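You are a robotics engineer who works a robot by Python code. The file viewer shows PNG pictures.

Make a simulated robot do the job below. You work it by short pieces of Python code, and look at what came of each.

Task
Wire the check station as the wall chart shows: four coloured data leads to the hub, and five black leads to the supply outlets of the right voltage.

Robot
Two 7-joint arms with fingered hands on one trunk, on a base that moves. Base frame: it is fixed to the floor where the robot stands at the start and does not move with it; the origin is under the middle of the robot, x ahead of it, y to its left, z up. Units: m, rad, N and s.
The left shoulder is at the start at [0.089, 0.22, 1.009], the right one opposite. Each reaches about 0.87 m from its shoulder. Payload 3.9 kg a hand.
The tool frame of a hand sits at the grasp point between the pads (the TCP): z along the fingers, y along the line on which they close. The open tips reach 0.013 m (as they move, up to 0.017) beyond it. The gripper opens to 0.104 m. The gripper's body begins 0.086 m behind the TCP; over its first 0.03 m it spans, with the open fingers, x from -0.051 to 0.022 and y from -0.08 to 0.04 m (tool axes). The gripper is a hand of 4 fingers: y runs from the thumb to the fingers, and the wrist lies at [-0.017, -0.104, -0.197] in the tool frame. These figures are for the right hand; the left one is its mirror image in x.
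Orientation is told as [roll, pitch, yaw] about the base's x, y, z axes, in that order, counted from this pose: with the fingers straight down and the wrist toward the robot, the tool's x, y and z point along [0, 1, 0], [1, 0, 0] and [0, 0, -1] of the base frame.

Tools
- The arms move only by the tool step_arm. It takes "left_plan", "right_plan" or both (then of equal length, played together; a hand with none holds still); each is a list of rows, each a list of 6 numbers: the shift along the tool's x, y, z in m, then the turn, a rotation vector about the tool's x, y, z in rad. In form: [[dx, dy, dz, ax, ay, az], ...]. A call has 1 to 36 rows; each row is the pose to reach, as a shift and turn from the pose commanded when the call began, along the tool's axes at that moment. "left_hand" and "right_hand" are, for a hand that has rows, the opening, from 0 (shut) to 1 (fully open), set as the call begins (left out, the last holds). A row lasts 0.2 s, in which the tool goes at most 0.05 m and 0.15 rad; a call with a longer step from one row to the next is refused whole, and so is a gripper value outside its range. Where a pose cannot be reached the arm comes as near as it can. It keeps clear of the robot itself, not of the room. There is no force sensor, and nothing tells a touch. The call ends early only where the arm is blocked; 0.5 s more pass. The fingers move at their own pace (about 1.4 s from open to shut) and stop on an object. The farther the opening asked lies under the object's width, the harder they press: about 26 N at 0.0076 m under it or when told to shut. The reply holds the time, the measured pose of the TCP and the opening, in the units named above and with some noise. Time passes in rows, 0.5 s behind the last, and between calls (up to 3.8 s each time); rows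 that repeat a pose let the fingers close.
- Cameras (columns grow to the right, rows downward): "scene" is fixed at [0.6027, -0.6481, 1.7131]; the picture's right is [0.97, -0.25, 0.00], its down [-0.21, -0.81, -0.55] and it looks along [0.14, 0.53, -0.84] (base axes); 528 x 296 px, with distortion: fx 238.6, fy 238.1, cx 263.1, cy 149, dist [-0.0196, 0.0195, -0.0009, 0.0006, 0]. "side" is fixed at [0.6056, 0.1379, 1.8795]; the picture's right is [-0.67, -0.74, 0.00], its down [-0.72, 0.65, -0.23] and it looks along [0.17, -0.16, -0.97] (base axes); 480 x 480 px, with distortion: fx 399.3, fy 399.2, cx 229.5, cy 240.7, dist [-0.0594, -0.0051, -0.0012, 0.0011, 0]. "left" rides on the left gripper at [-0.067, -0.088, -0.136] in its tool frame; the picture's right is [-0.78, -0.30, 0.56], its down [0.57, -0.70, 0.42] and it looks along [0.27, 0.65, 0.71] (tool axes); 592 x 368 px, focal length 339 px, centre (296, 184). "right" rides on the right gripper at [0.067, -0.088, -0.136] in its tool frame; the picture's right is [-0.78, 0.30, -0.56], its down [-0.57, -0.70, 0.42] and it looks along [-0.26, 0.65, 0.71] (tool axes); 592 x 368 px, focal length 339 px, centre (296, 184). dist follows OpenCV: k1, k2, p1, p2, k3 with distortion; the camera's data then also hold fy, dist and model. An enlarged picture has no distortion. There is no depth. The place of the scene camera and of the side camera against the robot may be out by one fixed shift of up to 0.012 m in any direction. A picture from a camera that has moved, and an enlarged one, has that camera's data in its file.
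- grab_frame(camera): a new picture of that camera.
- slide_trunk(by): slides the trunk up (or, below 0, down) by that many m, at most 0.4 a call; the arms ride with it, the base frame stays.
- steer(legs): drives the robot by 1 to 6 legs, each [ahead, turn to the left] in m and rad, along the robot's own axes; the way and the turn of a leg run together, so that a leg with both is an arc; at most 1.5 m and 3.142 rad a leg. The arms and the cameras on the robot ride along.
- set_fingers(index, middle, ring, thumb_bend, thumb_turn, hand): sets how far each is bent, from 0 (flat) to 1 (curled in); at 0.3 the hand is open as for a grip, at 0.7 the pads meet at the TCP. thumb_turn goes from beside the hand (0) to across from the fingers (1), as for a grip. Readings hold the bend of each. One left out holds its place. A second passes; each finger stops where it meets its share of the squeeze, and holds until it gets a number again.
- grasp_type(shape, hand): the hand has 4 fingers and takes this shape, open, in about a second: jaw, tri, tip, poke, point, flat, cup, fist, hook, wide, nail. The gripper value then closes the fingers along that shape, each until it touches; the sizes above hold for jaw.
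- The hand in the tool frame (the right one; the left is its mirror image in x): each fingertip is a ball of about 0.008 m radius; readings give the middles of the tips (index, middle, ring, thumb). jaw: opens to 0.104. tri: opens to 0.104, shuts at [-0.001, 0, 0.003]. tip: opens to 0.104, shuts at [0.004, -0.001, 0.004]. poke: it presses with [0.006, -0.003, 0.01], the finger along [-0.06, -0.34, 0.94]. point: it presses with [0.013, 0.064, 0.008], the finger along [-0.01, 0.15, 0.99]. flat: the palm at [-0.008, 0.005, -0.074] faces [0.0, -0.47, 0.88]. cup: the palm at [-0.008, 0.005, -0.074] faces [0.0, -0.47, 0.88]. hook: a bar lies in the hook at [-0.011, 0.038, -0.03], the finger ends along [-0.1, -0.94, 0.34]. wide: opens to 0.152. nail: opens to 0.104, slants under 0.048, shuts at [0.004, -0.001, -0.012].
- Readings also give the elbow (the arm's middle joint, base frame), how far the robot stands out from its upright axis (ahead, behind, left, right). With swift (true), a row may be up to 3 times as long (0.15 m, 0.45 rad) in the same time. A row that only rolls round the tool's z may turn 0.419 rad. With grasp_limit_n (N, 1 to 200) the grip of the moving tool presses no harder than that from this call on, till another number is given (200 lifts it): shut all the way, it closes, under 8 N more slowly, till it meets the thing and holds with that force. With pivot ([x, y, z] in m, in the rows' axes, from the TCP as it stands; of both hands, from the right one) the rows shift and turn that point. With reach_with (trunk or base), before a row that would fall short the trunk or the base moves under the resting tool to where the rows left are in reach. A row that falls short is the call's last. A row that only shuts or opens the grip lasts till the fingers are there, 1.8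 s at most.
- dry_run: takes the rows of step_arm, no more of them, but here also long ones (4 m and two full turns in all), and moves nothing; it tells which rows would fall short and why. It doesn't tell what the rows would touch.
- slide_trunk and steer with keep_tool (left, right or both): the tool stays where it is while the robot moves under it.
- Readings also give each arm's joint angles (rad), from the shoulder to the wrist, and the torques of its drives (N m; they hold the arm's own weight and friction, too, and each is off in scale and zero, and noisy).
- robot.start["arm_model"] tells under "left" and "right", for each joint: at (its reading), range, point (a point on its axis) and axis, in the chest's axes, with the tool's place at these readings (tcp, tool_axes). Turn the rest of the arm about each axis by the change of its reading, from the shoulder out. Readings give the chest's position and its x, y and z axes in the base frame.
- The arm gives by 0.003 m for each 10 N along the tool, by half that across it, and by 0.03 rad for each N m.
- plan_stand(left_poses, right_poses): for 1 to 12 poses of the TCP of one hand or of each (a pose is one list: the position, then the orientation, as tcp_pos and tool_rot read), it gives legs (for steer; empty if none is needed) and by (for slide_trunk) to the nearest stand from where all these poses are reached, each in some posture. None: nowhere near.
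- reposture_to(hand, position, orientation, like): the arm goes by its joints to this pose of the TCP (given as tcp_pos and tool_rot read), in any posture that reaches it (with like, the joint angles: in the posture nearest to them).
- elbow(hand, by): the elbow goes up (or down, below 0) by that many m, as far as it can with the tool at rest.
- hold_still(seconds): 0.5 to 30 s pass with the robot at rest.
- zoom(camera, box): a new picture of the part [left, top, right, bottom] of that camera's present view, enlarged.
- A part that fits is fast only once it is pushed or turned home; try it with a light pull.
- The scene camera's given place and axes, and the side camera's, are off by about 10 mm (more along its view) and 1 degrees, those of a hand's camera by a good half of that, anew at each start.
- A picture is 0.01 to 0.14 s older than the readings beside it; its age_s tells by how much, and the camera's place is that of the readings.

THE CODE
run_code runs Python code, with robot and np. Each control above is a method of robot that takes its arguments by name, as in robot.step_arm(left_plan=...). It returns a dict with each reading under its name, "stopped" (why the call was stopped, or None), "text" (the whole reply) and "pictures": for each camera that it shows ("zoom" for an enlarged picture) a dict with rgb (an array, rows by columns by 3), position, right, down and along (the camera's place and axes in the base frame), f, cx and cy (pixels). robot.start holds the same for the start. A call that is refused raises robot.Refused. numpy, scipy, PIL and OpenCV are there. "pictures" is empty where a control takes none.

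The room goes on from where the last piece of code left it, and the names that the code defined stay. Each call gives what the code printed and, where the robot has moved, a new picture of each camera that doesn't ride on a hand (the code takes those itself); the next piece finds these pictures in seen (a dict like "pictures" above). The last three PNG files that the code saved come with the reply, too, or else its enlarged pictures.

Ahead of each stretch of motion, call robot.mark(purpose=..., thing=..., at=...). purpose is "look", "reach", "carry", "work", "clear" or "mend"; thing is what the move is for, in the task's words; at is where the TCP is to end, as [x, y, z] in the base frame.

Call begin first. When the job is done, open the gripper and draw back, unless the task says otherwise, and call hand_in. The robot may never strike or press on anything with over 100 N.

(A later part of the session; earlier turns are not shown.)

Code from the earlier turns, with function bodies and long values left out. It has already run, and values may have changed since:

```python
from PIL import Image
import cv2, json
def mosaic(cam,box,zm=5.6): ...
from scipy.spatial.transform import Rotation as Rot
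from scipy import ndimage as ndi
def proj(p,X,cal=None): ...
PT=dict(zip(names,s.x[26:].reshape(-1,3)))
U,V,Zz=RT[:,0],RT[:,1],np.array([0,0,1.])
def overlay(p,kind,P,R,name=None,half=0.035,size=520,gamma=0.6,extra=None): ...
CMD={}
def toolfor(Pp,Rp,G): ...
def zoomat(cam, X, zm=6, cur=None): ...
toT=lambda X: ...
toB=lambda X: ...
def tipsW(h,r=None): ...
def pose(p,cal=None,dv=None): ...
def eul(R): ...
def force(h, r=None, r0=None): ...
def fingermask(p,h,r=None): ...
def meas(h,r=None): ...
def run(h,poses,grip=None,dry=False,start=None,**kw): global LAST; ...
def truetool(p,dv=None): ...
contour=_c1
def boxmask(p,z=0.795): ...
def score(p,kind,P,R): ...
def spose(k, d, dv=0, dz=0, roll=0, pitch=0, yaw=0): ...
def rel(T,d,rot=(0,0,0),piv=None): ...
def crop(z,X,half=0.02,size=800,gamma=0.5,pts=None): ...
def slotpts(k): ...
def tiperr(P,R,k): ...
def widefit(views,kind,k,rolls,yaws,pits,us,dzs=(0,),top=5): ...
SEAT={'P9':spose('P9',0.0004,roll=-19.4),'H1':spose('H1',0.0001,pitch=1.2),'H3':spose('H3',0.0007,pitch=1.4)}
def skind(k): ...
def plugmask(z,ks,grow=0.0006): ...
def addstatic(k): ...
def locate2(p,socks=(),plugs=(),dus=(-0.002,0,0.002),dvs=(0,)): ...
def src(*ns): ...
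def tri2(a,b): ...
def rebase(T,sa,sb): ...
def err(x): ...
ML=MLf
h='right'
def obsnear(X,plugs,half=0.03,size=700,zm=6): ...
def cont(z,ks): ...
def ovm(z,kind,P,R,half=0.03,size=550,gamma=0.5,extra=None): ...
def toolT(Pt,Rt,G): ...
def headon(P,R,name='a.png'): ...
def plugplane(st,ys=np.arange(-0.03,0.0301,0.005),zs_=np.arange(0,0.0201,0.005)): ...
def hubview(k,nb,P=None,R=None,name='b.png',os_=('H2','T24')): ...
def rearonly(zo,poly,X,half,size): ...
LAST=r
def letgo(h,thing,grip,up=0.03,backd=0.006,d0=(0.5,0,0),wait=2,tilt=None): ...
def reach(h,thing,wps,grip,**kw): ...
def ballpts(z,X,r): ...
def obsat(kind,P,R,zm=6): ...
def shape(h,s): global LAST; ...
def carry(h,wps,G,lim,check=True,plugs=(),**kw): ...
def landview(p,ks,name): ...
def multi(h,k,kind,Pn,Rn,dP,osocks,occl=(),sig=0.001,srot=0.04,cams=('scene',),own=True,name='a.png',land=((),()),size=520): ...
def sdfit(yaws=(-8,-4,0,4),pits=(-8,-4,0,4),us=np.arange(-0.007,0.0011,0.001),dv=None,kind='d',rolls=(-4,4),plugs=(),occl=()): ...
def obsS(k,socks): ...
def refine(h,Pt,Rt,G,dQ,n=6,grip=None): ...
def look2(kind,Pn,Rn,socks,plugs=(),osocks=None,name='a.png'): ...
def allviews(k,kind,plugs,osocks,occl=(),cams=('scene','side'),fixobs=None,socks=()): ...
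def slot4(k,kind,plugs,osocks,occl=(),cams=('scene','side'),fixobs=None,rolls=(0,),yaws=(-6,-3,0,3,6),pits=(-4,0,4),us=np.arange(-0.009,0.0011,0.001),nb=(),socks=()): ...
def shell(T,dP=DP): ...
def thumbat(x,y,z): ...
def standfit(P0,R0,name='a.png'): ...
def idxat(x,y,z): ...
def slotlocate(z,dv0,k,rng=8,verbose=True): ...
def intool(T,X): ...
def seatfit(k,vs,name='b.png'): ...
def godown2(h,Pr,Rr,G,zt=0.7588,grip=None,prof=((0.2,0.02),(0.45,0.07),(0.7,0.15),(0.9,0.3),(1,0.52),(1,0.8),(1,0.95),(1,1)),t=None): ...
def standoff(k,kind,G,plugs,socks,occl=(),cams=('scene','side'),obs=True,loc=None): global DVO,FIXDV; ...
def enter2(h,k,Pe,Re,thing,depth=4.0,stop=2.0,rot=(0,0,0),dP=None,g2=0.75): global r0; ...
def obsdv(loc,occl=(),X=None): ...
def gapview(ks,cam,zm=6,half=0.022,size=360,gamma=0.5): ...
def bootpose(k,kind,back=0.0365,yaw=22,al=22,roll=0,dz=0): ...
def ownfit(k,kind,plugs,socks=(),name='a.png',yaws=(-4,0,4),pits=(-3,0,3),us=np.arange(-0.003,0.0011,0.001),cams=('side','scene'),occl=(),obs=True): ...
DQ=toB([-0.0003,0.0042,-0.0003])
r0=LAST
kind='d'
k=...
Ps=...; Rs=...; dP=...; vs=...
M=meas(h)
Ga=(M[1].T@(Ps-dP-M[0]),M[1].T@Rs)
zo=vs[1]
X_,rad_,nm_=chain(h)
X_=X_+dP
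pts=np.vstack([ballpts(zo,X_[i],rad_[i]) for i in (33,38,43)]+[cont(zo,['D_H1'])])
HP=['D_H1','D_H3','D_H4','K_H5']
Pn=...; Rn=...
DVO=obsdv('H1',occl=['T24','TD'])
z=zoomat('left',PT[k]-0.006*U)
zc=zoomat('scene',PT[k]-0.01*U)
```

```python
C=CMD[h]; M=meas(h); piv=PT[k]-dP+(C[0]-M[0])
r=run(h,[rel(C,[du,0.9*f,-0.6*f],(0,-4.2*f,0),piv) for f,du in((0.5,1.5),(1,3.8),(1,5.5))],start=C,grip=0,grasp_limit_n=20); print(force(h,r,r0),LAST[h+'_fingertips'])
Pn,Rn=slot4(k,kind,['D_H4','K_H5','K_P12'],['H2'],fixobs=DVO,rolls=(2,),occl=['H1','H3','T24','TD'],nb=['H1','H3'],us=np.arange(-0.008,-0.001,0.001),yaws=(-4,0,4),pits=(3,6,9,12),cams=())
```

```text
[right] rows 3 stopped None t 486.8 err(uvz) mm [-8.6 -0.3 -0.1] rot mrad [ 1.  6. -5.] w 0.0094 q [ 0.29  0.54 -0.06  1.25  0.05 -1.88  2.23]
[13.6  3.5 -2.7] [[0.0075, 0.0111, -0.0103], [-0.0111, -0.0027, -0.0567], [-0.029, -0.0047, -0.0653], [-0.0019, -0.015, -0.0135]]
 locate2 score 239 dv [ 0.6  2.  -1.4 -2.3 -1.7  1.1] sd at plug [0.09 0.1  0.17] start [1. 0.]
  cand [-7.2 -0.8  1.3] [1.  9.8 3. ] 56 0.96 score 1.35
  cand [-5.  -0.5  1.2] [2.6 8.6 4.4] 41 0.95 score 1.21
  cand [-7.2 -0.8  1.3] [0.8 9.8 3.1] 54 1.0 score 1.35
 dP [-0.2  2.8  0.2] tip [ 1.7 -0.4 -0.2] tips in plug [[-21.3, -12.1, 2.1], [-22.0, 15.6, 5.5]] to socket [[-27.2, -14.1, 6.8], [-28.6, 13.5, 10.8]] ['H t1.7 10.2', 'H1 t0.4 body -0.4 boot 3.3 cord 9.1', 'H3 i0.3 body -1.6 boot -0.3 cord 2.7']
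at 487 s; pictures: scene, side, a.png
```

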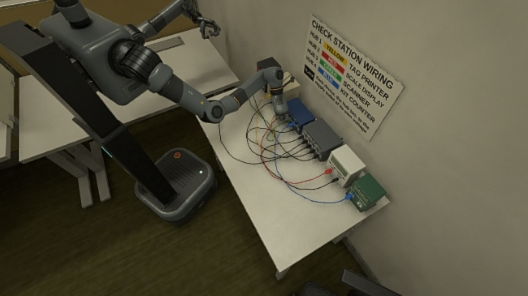

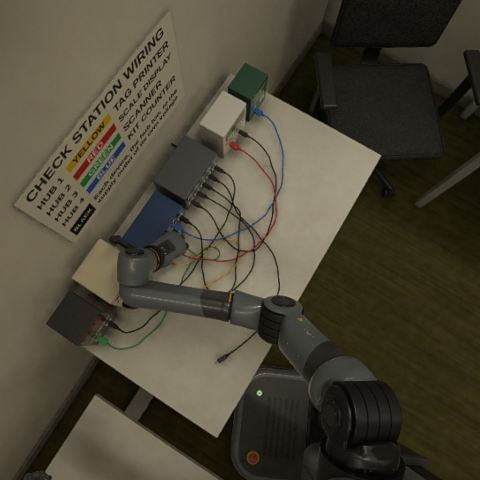

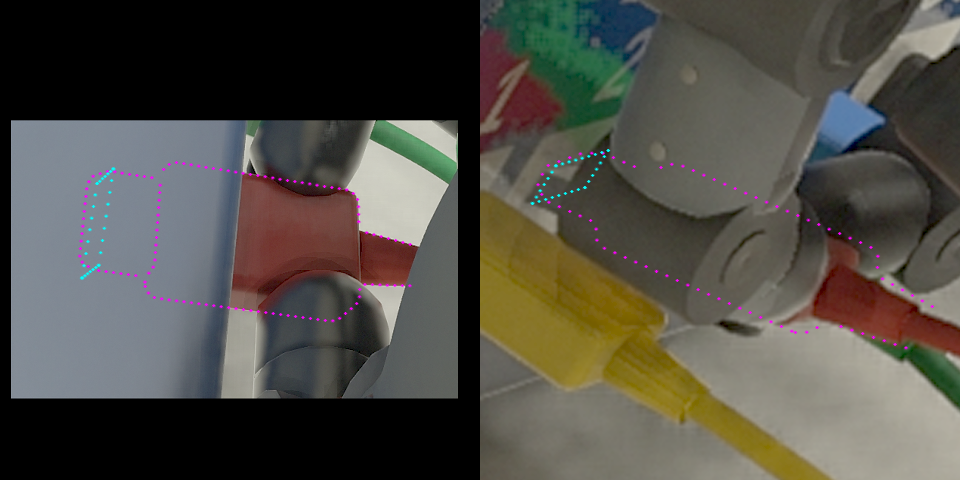

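```python
def redmask(z,grow=5):
    I=z['rgb'].astype(float); m=(I[...,0]>1.55*I[...,1])&(I[...,0]>1.55*I[...,2])&(I[...,0]>25); m=ndi.binary_opening(m,iterations=1); return m
def redonly(z,X,rad=0.03,keep=None):
    m=redmask(z); q=proj(z,X[None])[0]; sc=z['f']/np.linalg.norm(pose(z)[0]-X); yy,xx=np.mgrid[:m.shape[0],:m.shape[1]]
    m&=(xx-q[0])**2+(yy-q[1])**2<(rad*sc)**2; return m
vs,dQ=allviews(k,kind,['D_H4','K_H5','K_P12'],['H2'],occl=['H1','H3','T24','TD'],cams=(),fixobs=DVO)
zo=zoomat('left',PT[k]+toB([-0.025,0,0.005])); zo['dv']=obsdv('H1',occl=['T24','TD']); zp=vs[0]
I=((zo['rgb']/255.)**0.5*255).astype(np.uint8).copy()
for q in np.vstack([contour(zo,kind,Pn,Rn)[0][::3,4:6],cont(zo,['D_H1'])[::2],proj(zo,slotpts(k))]): cv2.circle(I,(int(q[0]*16),int(q[1]*16)),8,(255,0,255),-1,cv2.LINE_AA,4)
Image.fromarray(I).resize((1776,1104),Image.LANCZOS).save('a.png')
overlay(zp,kind,Pn,Rn,'b.png',half=0.03,size=900,gamma=0.5)
```

```text
locate2 score 239 dv [ 0.6  2.  -1.4 -2.2 -1.7  1. ] sd at plug [0.09 0.1  0.17] start [1. 0.]
 obs by plug H1 2.54 (np.float64(0.5), np.float64(3.0))
at 487 s; pictures: a.png, b.png
```

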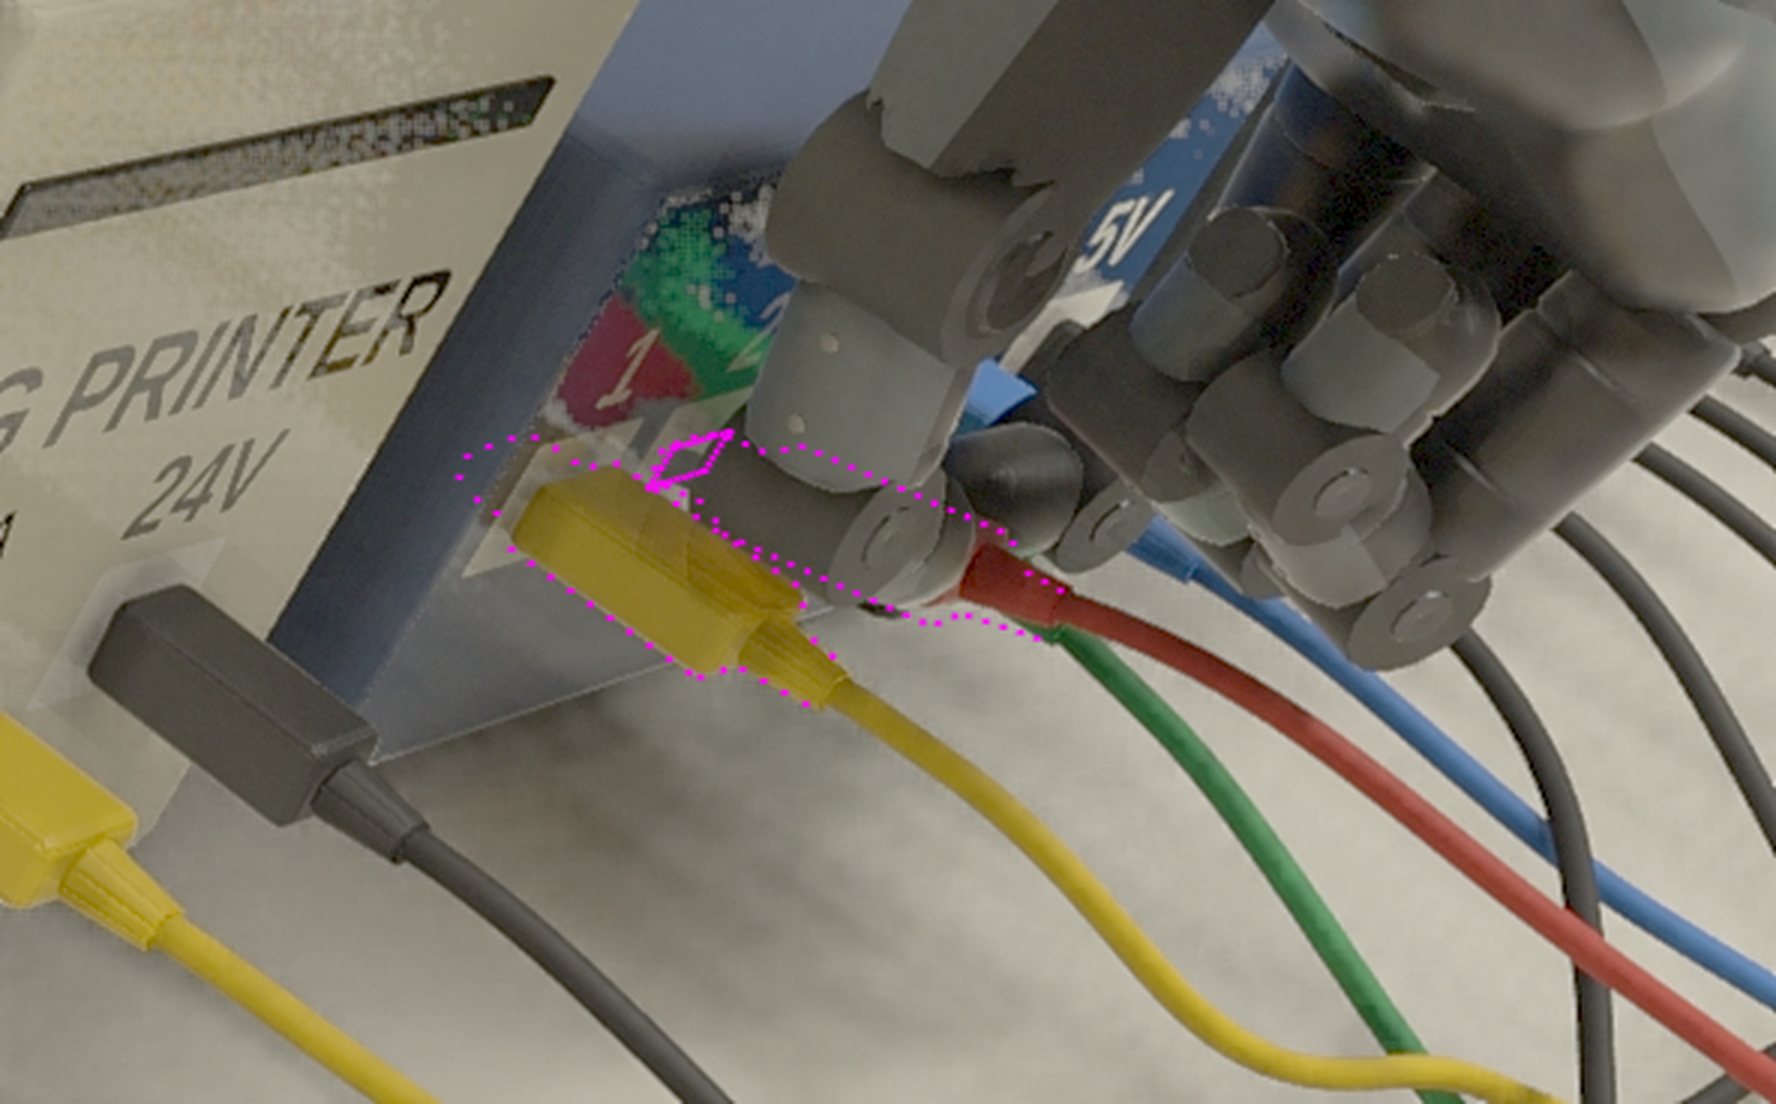

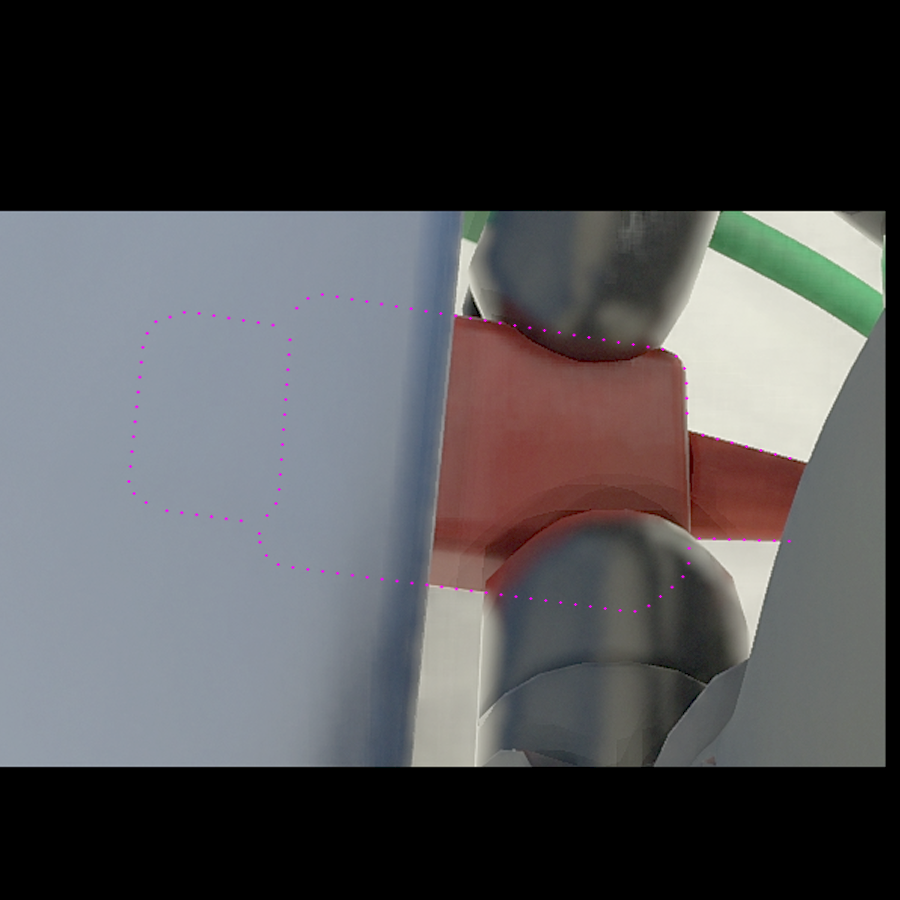

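```python
C=CMD[h]; M=meas(h); piv=PT[k]-dP+(C[0]-M[0])
r=run(h,[rel(C,[du,1.5*f,-1.4*f],(0,-4.0*f,0),piv) for f,du in((0.55,-1.2),(1,-0.8),(1,1.8))],start=C,grip=0,grasp_limit_n=24); print(force(h,r,r0),LAST[h+'_fingertips'])
def h2fit(pits=(3,6,9),us=np.arange(-0.008,-0.001,0.001),yaws=(-3,0,3)):
    global DVO
    vs,dQ=allviews(k,kind,['D_H4','K_H5','K_P12'],['H2'],occl=['H1','H3','T24','TD'],cams=(),fixobs=False); zp=vs[0]
    zo=zoomat('left',PT[k]+toB([-0.025,0,0.005])); g=np.arange(-7,7.1,0.5); d0=ML['dv']; best=None
    for sx in g:
        for sy in g:
            zo['dv']=d0+np.array([0,0,0,sy/zo['f'],-sx/zo['f'],0]); s=score(zo,'k',*SEAT['T24'])
            if best is None or s>best[0]: best=(s,zo['dv'].copy(),sx,sy)
    zo['dv']=best[1]; DVO=best[1].copy(); print(' obs',best[0],best[2:])
    zo['mask']=~ndi.binary_dilation(redonly(zo,PT[k]+toB([-0.04,0,0.004]),0.016),iterations=9)
    Pn,Rn=widefit([zp,zo],kind,k,(2,),yaws,pits,us,top=3)
    pts=np.vstack([contour(zo,kind,Pn,Rn)[0][::3,4:6],cont(zo,['D_H1','K_T24'])[::2],proj(zo,slotpts(k))[::2]])
    Image.fromarray(np.hstack([overlay(zp,kind,Pn,Rn,half=0.035,size=700,gamma=0.5),crop(zo,PT[k]+toB([-0.022,0.012,0.003]),0.04,700,gamma=0.5,pts=pts)])).save('a.png')
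    print(' dP',np.round(toT(dQ)*1e3,1),'tip',tiperr(Pn,Rn,k),'tips in plug',np.round((tipsW(h)[[0,3]]+dQ-Pn)@Rn*1e3,1).tolist(),'to socket',np.round(toT(tipsW(h)[[0,3]]+dQ-PT[k])*1e3,1).tolist(),room(h,dP=dQ,plugs=['H1','H3'])); return Pn,Rn
Pn,Rn=h2fit()
```

```text
[right] rows 3 stopped None t 488.2 err(uvz) mm [-10.3  -2.1   1.8] rot mrad [-1.  4. -3.] w 0.0095 q [ 0.24  0.53 -0.05  1.31  0.02 -1.84  2.26]
[18.6  3.7 -4.5] [[0.0079, 0.011, -0.0126], [-0.0111, -0.0027, -0.0567], [-0.029, -0.0047, -0.0653], [-0.0018, -0.0145, -0.014]]
 locate2 score 274 dv [-0.4  3.  -1.6 -1.4 -1.7  0.7] sd at plug [0.08 0.11 0.17] start [1. 1.]
 obs 3.47842319130102 (np.float64(4.0), np.float64(6.5))
  cand [-6.3 -0.5  1.2] [4.2 9.2 1.6] 81 1.0 score 2.13
  cand [-6.3 -0.5  1.2] [4.3 9.2 1.6] 79 1.0 score 2.11
  cand [-6.3 -0.5  1.3] [4.  9.1 1.7] 85 0.99 score 2.29
 dP [ 0.3  3.7 -0.4] tip [ 2.6 -0.2 -0.1] tips in plug [[-21.7, -12.3, 3.3], [-23.2, 15.0, 3.1]] to socket [[-26.9, -13.6, 7.1], [-28.9, 13.6, 9.0]] ['H t1.0 12.6', 'H1 t0.4 body -1.9 boot 1.9 cord 7.7', 'H3 i0.4 body -1.4 boot -0.2 cord 2.7']
at 488 s; pictures: scene, side, a.png
```

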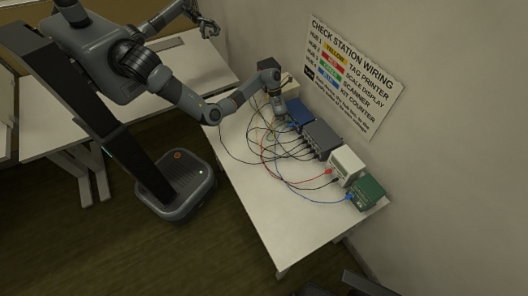

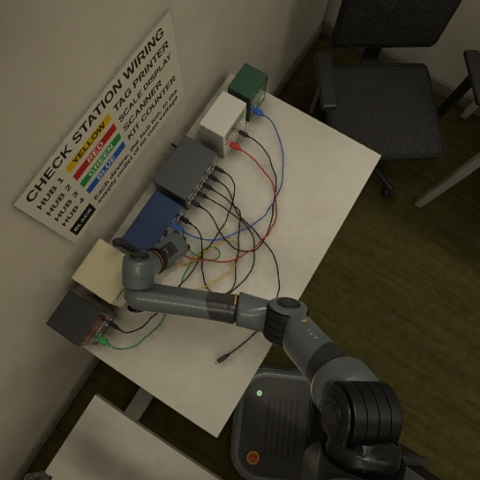

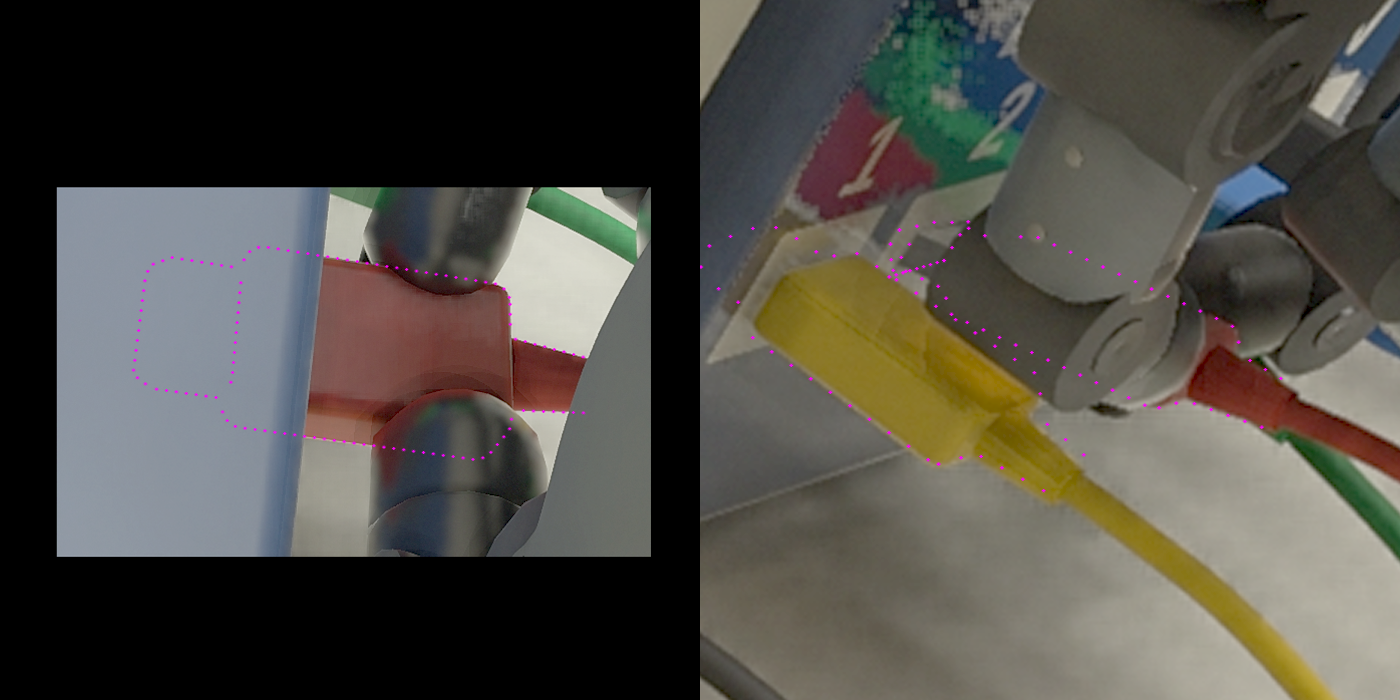

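```python
ims=[]
for k_ in ('H3','H1'):
    X=PT[k_]-0.018*U; z=zoomat('scene',X); ims.append(crop(z,X,0.03,500,gamma=0.5,pts=contour(z,'d',*SEAT[k_])[0][:,4:6]))
z=zoomat('side',PT['H3']-0.018*U); ims.append(crop(z,PT['H3']-0.018*U,0.03,500,gamma=0.5,pts=contour(z,'d',*SEAT['H3'])[0][::2,4:6]))
Image.fromarray(np.hstack(ims)).save('a.png')
zo=zoomat('left',PT['H1']-0.015*U); zo['dv']=DVO.copy(); handmask(zo,h,dP,0); widefit([zo],'d','H1',(-4,),(-2,0,2),(-5,-2,1),(-0.001,0),top=2)
```

```text
cand [-0.1  0.   0.1] [-1.9 -1.4 -1.5] 72 1.0 score 2.78
  cand [0.1 0.3 0.2] [-1.9 -0.5 -3.3] 69 1.0 score 2.80
at 488 s; pictures: a.png
```

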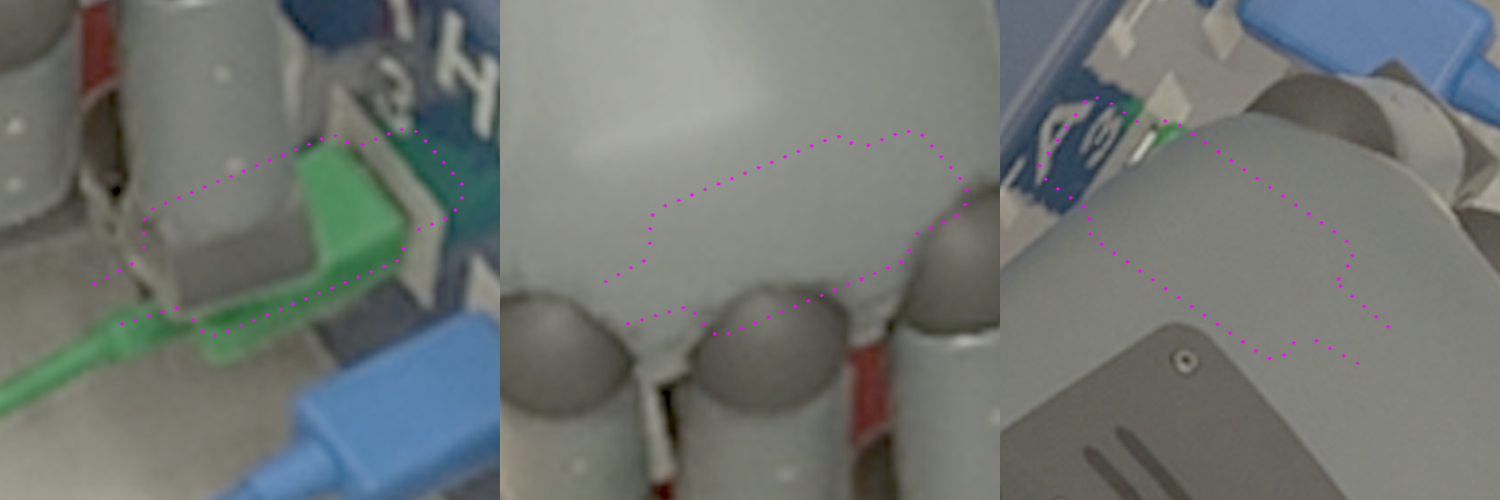

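```python
C=CMD[h]; r=run(h,[rel(C,[-3.5,-0.8,0.6]),rel(C,[-6.5,-1.6,1.2])],start=C); print(force(h,r,r0),LAST[h+'_fingertips'])
Pn,Rn=h2fit(pits=(6,9,12),us=np.arange(-0.009,-0.004,0.001))
```

```text
[right] rows 2 stopped None t 489.1 err(uvz) mm [-4.6  1.6  0.5] rot mrad [-0. -1. -2.] w 0.0095 q [ 0.23  0.53 -0.04  1.33  0.01 -1.84  2.27]
[ 4.   3.2 -2.9] [[0.0079, 0.011, -0.0126], [-0.0111, -0.0027, -0.0567], [-0.029, -0.0047, -0.0653], [-0.001, -0.0135, -0.0139]]
 locate2 score 289 dv [ 0.   2.1 -1.  -0.7 -2.3  0.4] sd at plug [0.08 0.11 0.18] start [1. 0.]
 obs 3.454870304531119 (np.float64(-0.5), np.float64(0.0))
  cand [-6.4 -0.2  1.2] [3.8 9.4 0.3] 88 0.99 score 2.12
  cand [-6.4 -0.2  1.2] [3.7 9.4 0.3] 88 0.99 score 2.15
  cand [-6.4 -0.2  1.2] [3.8 9.4 0.3] 90 0.99 score 2.12
 dP [ 0.1  2.4 -0.4] tip [ 2.4 -0.2 -0.3] tips in plug [[-22.3, -12.3, 3.1], [-23.9, 13.8, 3.0]] to socket [[-28.0, -12.8, 7.1], [-29.5, 13.2, 9.0]] ['H t1.0 13.3', 'H1 t0.5 body -1.8 boot 1.8 cord 7.4', 'H3 i0.4 body -0.7 boot -0.1 cord 2.3']
at 489 s; pictures: scene, side, a.png
```

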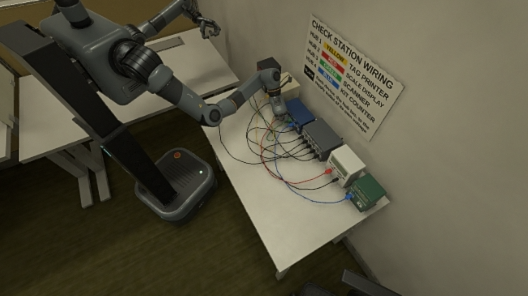

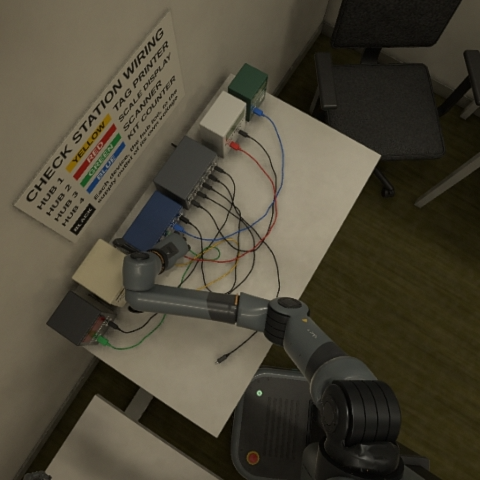

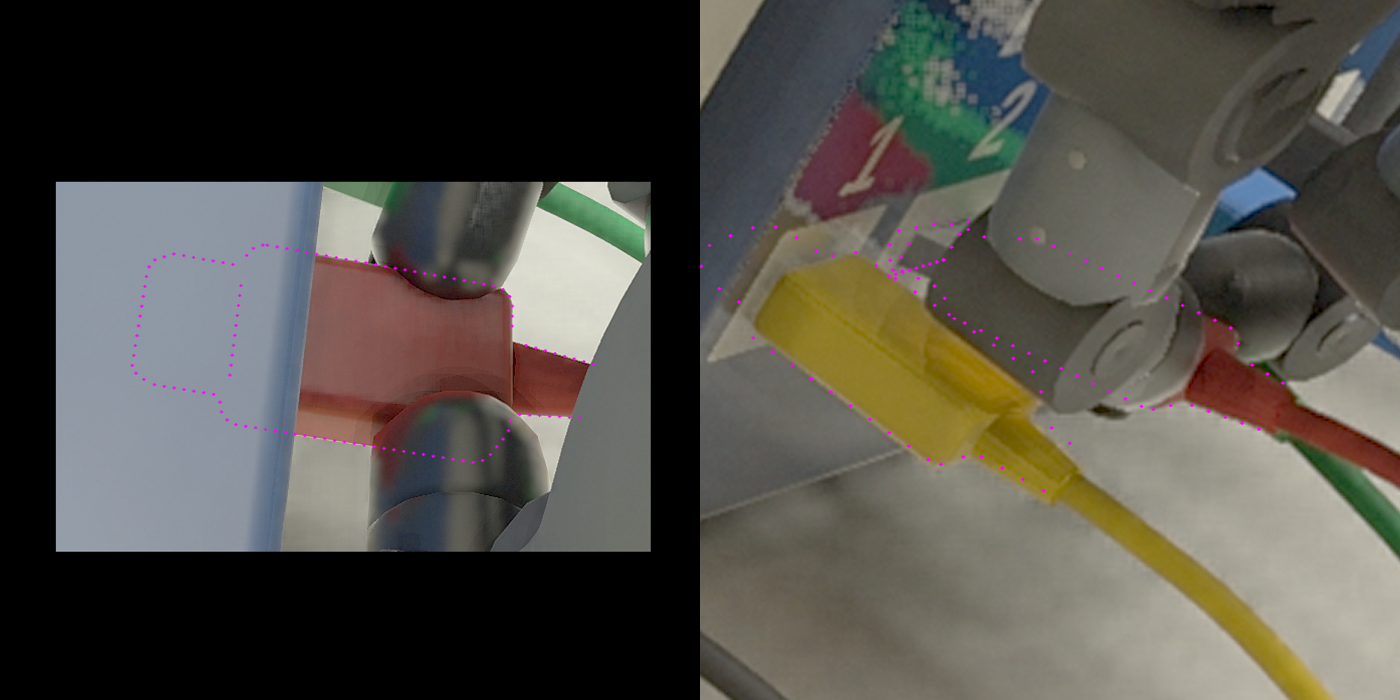

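```python
C=CMD[h]; ps=[rel(C,[0,-0.5,0.8]),rel(C,[-0.5,-0.5,3]),rel(C,[-2,-0.5,9]),rel(C,[-6,0,19]),rel(C,[-11,0,28])]
robot.mark(purpose='clear',thing='red lead: let go for a regrip at its boot',at=[float(x) for x in ps[-1][0]])
r=run(h,ps,grip=0.22,start=C)
X=PT[k]-0.02*U; zs=[zoomat(c,X,zm=5) for c in (h,'left','scene','side')]; zs[1]['dv']=DVO.copy()
Image.fromarray(np.vstack([np.hstack([crop(z,X,0.045,560,gamma=0.55) for z in zz]) for zz in (zs[:2],zs[2:])])).save('a.png')
```

```text
[right] rows 5 stopped None t 491.5 err(uvz) mm [-5.4 -0.2 -0.4] rot mrad [ 1.  2. -0.] w 0.0237 q [ 0.19  0.53 -0.01  1.45  0.   -1.93  2.24]
at 492 s; pictures: scene, side, a.png
```

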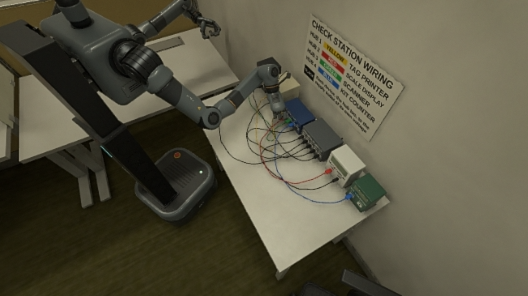

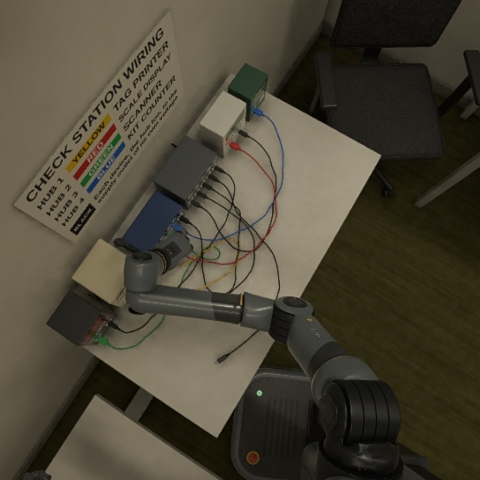

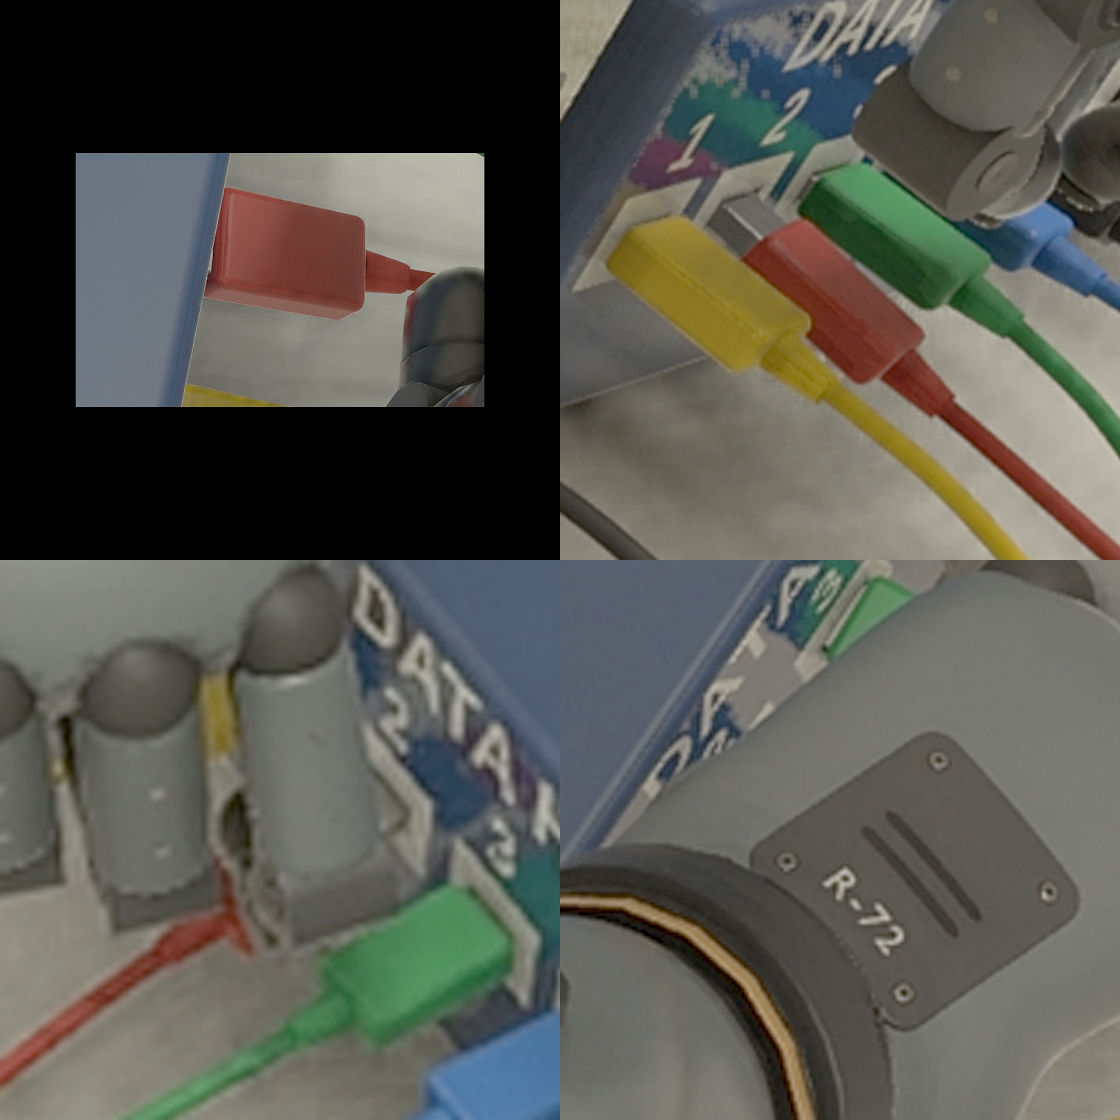

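```python
zp,zo=zs[0],zs[1]
p=mosaic(h,[0,0,592,368],zm=2); fingermask(p,h); locate2(p,[],['D_H4','K_H5','K_P12'],dus=np.arange(-0.003,0.0031,0.001),dvs=np.arange(-0.002,0.0021,0.001)); dQ=truetool(p)[0]-meas(h)[0]; print(toT(dQ))
zp['dv']=p['dv']; fingermask(zp,h); boxmask(zp)
def obsby(z,ref):
    g=np.arange(-8,8.1,0.5); d0=ML['dv']; best=None
    for sx in g:
        for sy in g:
            z['dv']=d0+np.array([0,0,0,sy/z['f'],-sx/z['f'],0]); s=sum(score(z,skind(j),*SEAT[j]) for j in ref)
            if best is None or s>best[0]: best=(s,z['dv'].copy(),sx,sy)
    z['dv']=best[1]; print(' obs',round(best[0],2),best[2:]); return best[1]
DVO=obsby(zo,['T24']); handmask(zo,h,dQ,0.001)
print('H1'); SEAT['H1']=widefit([zo],'d','H1',(-2,),(-2,0,2),(-3,0),(-0.001,0),top=1); addstatic('H1')
print('H3'); SEAT['H3']=widefit([zo,zs[2]],'d','H3',(-4,2),(-3,0,3),(-7,-4,-1),(-0.003,-0.002,-0.001,0),top=2); addstatic('H3')
plugmask(zo,['H1'])
print('H2'); Pn,Rn=widefit([zp,zo],kind,k,(0,),(-4,0,4),(-16,-12,-8),np.arange(-0.009,-0.004,0.001),top=3); print(tiperr(Pn,Rn,k)); SEAT[k]=(Pn,Rn)
Image.fromarray(np.hstack([overlay(zp,kind,Pn,Rn,half=0.035,size=650,gamma=0.5),crop(zo,PT[k]-0.02*U,0.045,650,gamma=0.5,pts=np.vstack([contour(zo,'d',*SEAT[j])[0][::2,4:6] for j in('H1','H2','H3')]))])).save('a.png')
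print(room(h,meas(h),dQ,tips=[[0.012,0.059,0.003],[0,0,0],[0,0,0],[0,-0.06,0.001]],shape='tip',plugs=['H1','H3','H4']))
```

```text
locate2 score 313 dv [-0.1  3.2 -2.  -1.  -1.4 -1. ] sd at plug [0.08 0.17 0.24] start [1. 1.]
[ 0.0001  0.004  -0.    ]
 obs 3.7 (np.float64(-3.0), np.float64(0.0))
H1
  cand [-0.3 -0.1  0.2] [ 0.1 -3.1 -0.8] 57 0.98 score 3.74
H3
  cand [-0.5 -0.5 -0.1] [ 4.5 -3.8  3.1] 83 0.93 score 5.62
  cand [-0.6 -0.4 -0.4] [-4.7 -3.5  3.4] 84 0.99 score 5.29
H2
  cand [-6.1 -0.2 -1.5] [-8.  -8.4  5. ] 160 0.96 score 4.53
  cand [-6.7 -0.2 -1.4] [ -6.5 -10.5   5.8] 171 0.96 score 4.82
  cand [-7.1 -0.2 -1.3] [ -0.6 -11.2   5.9] 193 0.98 score 5.47
[1.7 0.7 0.4]
['T t2.0 14.6', 'H t0.0 16.5', 'H4 i0.0 body 16.6 boot 10.0 cord 7.8']
at 492 s; pictures: a.png
```

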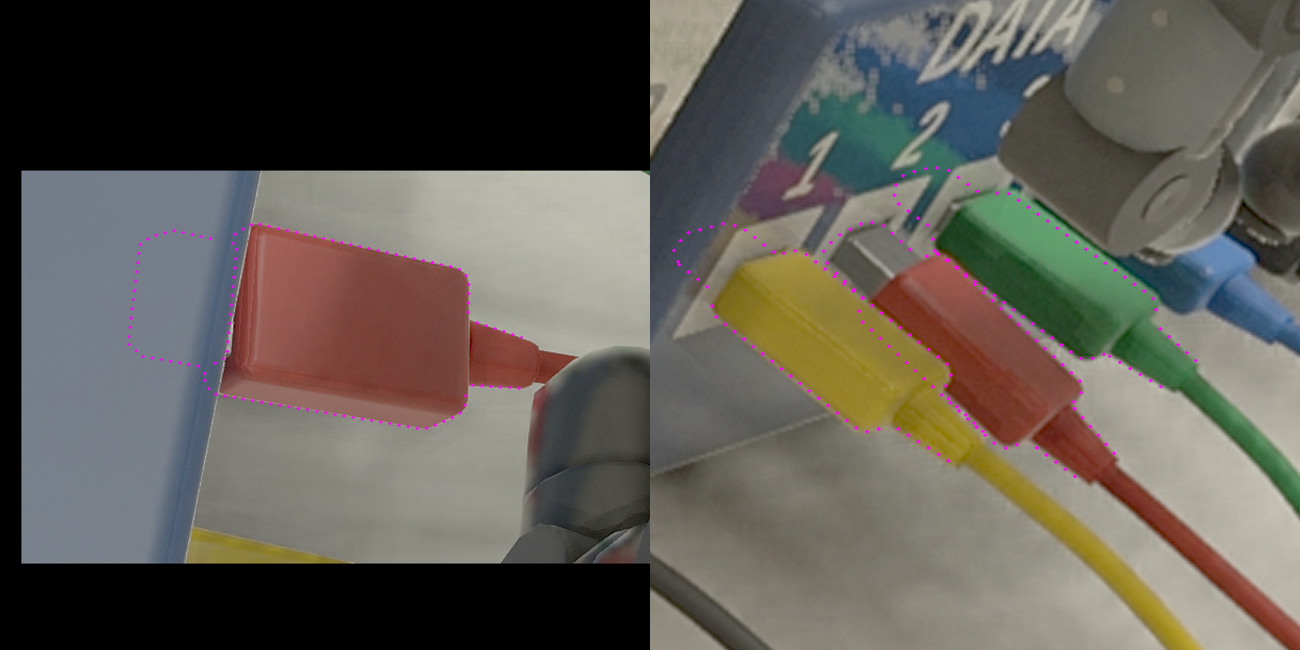

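```python
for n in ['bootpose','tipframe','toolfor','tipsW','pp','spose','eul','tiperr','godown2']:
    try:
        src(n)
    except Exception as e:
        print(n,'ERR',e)
print(h,k,kind,toT(DQ),toT(dQ),toT(CMD[h][0]),toT(meas(h)[0]),LAST[h+'_fingertips'],LAST[h+'_shape'],LAST[h+'_width'])
print(toT(SEAT['H2'][0]-PT['H2'])*1e3,eul(SEAT['H2'][1]))
print(toT(tipsW(h)[[0,3]]-PT['H2'])*1e3)
```

```text
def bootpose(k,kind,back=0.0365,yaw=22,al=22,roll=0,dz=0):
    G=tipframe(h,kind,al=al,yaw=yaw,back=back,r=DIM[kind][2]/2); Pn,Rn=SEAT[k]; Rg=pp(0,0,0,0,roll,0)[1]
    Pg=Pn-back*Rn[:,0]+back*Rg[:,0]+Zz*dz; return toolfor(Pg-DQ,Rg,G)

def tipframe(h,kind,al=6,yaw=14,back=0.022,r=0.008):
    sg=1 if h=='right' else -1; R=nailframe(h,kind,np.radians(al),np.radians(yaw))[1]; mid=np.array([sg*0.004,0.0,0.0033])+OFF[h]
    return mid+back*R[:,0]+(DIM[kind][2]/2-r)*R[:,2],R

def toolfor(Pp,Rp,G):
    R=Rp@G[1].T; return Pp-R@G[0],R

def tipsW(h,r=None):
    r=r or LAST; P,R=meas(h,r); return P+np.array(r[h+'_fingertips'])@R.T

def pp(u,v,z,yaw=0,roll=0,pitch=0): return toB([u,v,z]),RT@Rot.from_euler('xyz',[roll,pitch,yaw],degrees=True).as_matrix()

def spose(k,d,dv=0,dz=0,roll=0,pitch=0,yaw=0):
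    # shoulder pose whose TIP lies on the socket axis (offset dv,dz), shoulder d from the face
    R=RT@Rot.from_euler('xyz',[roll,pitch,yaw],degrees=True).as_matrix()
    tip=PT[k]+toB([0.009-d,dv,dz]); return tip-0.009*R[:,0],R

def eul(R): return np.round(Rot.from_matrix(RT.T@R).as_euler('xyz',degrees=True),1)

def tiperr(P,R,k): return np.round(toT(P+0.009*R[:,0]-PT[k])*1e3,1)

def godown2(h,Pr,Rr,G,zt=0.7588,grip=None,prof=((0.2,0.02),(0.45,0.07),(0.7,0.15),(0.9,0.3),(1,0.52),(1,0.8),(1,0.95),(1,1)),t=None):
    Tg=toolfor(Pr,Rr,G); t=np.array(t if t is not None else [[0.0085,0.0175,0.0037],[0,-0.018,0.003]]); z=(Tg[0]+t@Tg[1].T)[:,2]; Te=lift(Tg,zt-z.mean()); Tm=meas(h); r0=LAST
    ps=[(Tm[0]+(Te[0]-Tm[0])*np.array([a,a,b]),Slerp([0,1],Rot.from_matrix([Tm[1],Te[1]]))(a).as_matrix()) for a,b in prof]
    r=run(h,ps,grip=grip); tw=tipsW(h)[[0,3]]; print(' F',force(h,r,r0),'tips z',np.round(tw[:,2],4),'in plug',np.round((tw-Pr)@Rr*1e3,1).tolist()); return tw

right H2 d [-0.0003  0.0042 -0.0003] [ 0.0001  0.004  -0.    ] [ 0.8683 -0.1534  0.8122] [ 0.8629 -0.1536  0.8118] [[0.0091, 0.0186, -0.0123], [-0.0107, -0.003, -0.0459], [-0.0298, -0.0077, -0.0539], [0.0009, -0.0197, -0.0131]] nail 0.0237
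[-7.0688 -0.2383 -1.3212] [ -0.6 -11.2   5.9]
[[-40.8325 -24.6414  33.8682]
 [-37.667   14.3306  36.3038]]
at 492 s; pictures: none, as the robot has not moved
```

```python
DQ=np.array(dQ)
for yw in (22,26,30):
    T=bootpose(k,'d',back=0.0365,yaw=yw,al=22)
    for t in ([[0.0085,0.0165,0.0037],[0,-0.017,0.003]],[[0.008,0.012,0.004],[0,-0.0125,0.003]]):
        tt=np.array([t[0],[-0.0107,-0.003,-0.0459],[-0.0298,-0.0077,-0.0539],t[1]])
        try: print(yw,room(h,T,DQ,tips=tt,shape='tip',plugs=['H1','H3','H2']),np.round((T[0]+DQ+np.array(t)@T[1].T-SEAT[k][0])@SEAT[k][1]*1e3,1).tolist())
        except Exception as e: print('ERR',e)
    print(toT(T[0]), Rot.from_matrix(T[1]@meas(h)[1].T).magnitude())
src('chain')
```

```text
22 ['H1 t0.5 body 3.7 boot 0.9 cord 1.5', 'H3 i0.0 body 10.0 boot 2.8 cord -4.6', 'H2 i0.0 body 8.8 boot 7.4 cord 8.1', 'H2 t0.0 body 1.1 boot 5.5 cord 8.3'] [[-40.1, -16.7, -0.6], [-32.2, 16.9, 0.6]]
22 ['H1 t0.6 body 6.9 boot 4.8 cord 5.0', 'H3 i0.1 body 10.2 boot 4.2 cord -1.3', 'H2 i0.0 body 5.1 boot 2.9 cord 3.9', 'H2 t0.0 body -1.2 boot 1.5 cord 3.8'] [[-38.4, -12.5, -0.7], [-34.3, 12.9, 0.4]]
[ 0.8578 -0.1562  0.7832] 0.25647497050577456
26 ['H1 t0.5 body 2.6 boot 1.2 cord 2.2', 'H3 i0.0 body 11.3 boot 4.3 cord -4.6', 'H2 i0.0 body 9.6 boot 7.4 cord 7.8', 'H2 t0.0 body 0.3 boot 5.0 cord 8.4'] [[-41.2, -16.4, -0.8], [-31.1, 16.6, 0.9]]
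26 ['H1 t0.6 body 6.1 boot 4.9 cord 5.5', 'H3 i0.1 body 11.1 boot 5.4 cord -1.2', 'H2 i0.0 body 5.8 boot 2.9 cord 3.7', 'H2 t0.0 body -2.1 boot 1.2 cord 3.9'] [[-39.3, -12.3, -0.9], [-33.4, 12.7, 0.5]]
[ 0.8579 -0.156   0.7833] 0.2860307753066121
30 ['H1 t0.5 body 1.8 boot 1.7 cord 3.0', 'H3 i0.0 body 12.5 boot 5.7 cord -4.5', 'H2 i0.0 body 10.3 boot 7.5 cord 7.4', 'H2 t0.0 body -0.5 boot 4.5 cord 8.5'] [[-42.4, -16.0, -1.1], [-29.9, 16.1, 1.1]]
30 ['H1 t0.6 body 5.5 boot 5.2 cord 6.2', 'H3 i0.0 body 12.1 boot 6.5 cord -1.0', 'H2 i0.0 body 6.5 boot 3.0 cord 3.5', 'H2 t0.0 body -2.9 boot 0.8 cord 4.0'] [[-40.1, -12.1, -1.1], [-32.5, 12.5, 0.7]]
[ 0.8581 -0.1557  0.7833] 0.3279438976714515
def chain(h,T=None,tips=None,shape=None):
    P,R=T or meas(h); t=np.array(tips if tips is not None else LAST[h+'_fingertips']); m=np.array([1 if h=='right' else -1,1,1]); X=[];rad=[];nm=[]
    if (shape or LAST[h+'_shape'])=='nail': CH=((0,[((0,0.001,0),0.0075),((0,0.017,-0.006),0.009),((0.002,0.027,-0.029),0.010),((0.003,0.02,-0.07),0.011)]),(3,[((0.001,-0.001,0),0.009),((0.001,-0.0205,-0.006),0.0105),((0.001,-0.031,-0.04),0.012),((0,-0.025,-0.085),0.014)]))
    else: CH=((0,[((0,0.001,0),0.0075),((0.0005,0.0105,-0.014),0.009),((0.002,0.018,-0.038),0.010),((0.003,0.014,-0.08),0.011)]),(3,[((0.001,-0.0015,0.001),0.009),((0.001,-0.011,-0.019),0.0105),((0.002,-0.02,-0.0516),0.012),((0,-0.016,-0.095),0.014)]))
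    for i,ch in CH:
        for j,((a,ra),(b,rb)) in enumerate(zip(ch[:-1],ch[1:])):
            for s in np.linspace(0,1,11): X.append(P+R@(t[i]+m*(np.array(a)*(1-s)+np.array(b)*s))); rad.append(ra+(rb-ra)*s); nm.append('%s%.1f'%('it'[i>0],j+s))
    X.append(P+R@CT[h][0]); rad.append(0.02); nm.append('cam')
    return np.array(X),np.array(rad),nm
at 492 s; pictures: none, as the robot has not moved
```

```python
for kk_ in ['H1','H3','H4']: print(kk_,np.round(toT(SEAT[kk_][0]-PT[kk_])*1e3,1),eul(SEAT[kk_][1]))
zs=[zoomat('side',PT[k]-0.035*U),zoomat('scene',PT[k]-0.035*U),zoomat('left',PT[k]-0.035*U)]
p=robot.grab_frame(camera='right')['pictures']['right']
ims=[crop(z,PT[k]-0.035*U,0.06,560,gamma=0.55) for z in zs]+[np.array(Image.fromarray(p['rgb']).resize((560,348)))]
ims[3]=np.vstack([ims[3],np.zeros((212,560,3),np.uint8)])
Image.fromarray(np.vstack([np.hstack(ims[:2]),np.hstack(ims[2:])])).save('a.png')
```

```text
H1 [-0.3 -0.1  0.2] [ 0.1 -3.1 -0.8]
H3 [-0.5 -0.5 -0.1] [ 4.5 -3.8  3.1]
H4 [ 0.1  0.1 -0.3] [-2.6 -0.9  0.8]
at 492 s; pictures: a.png
```

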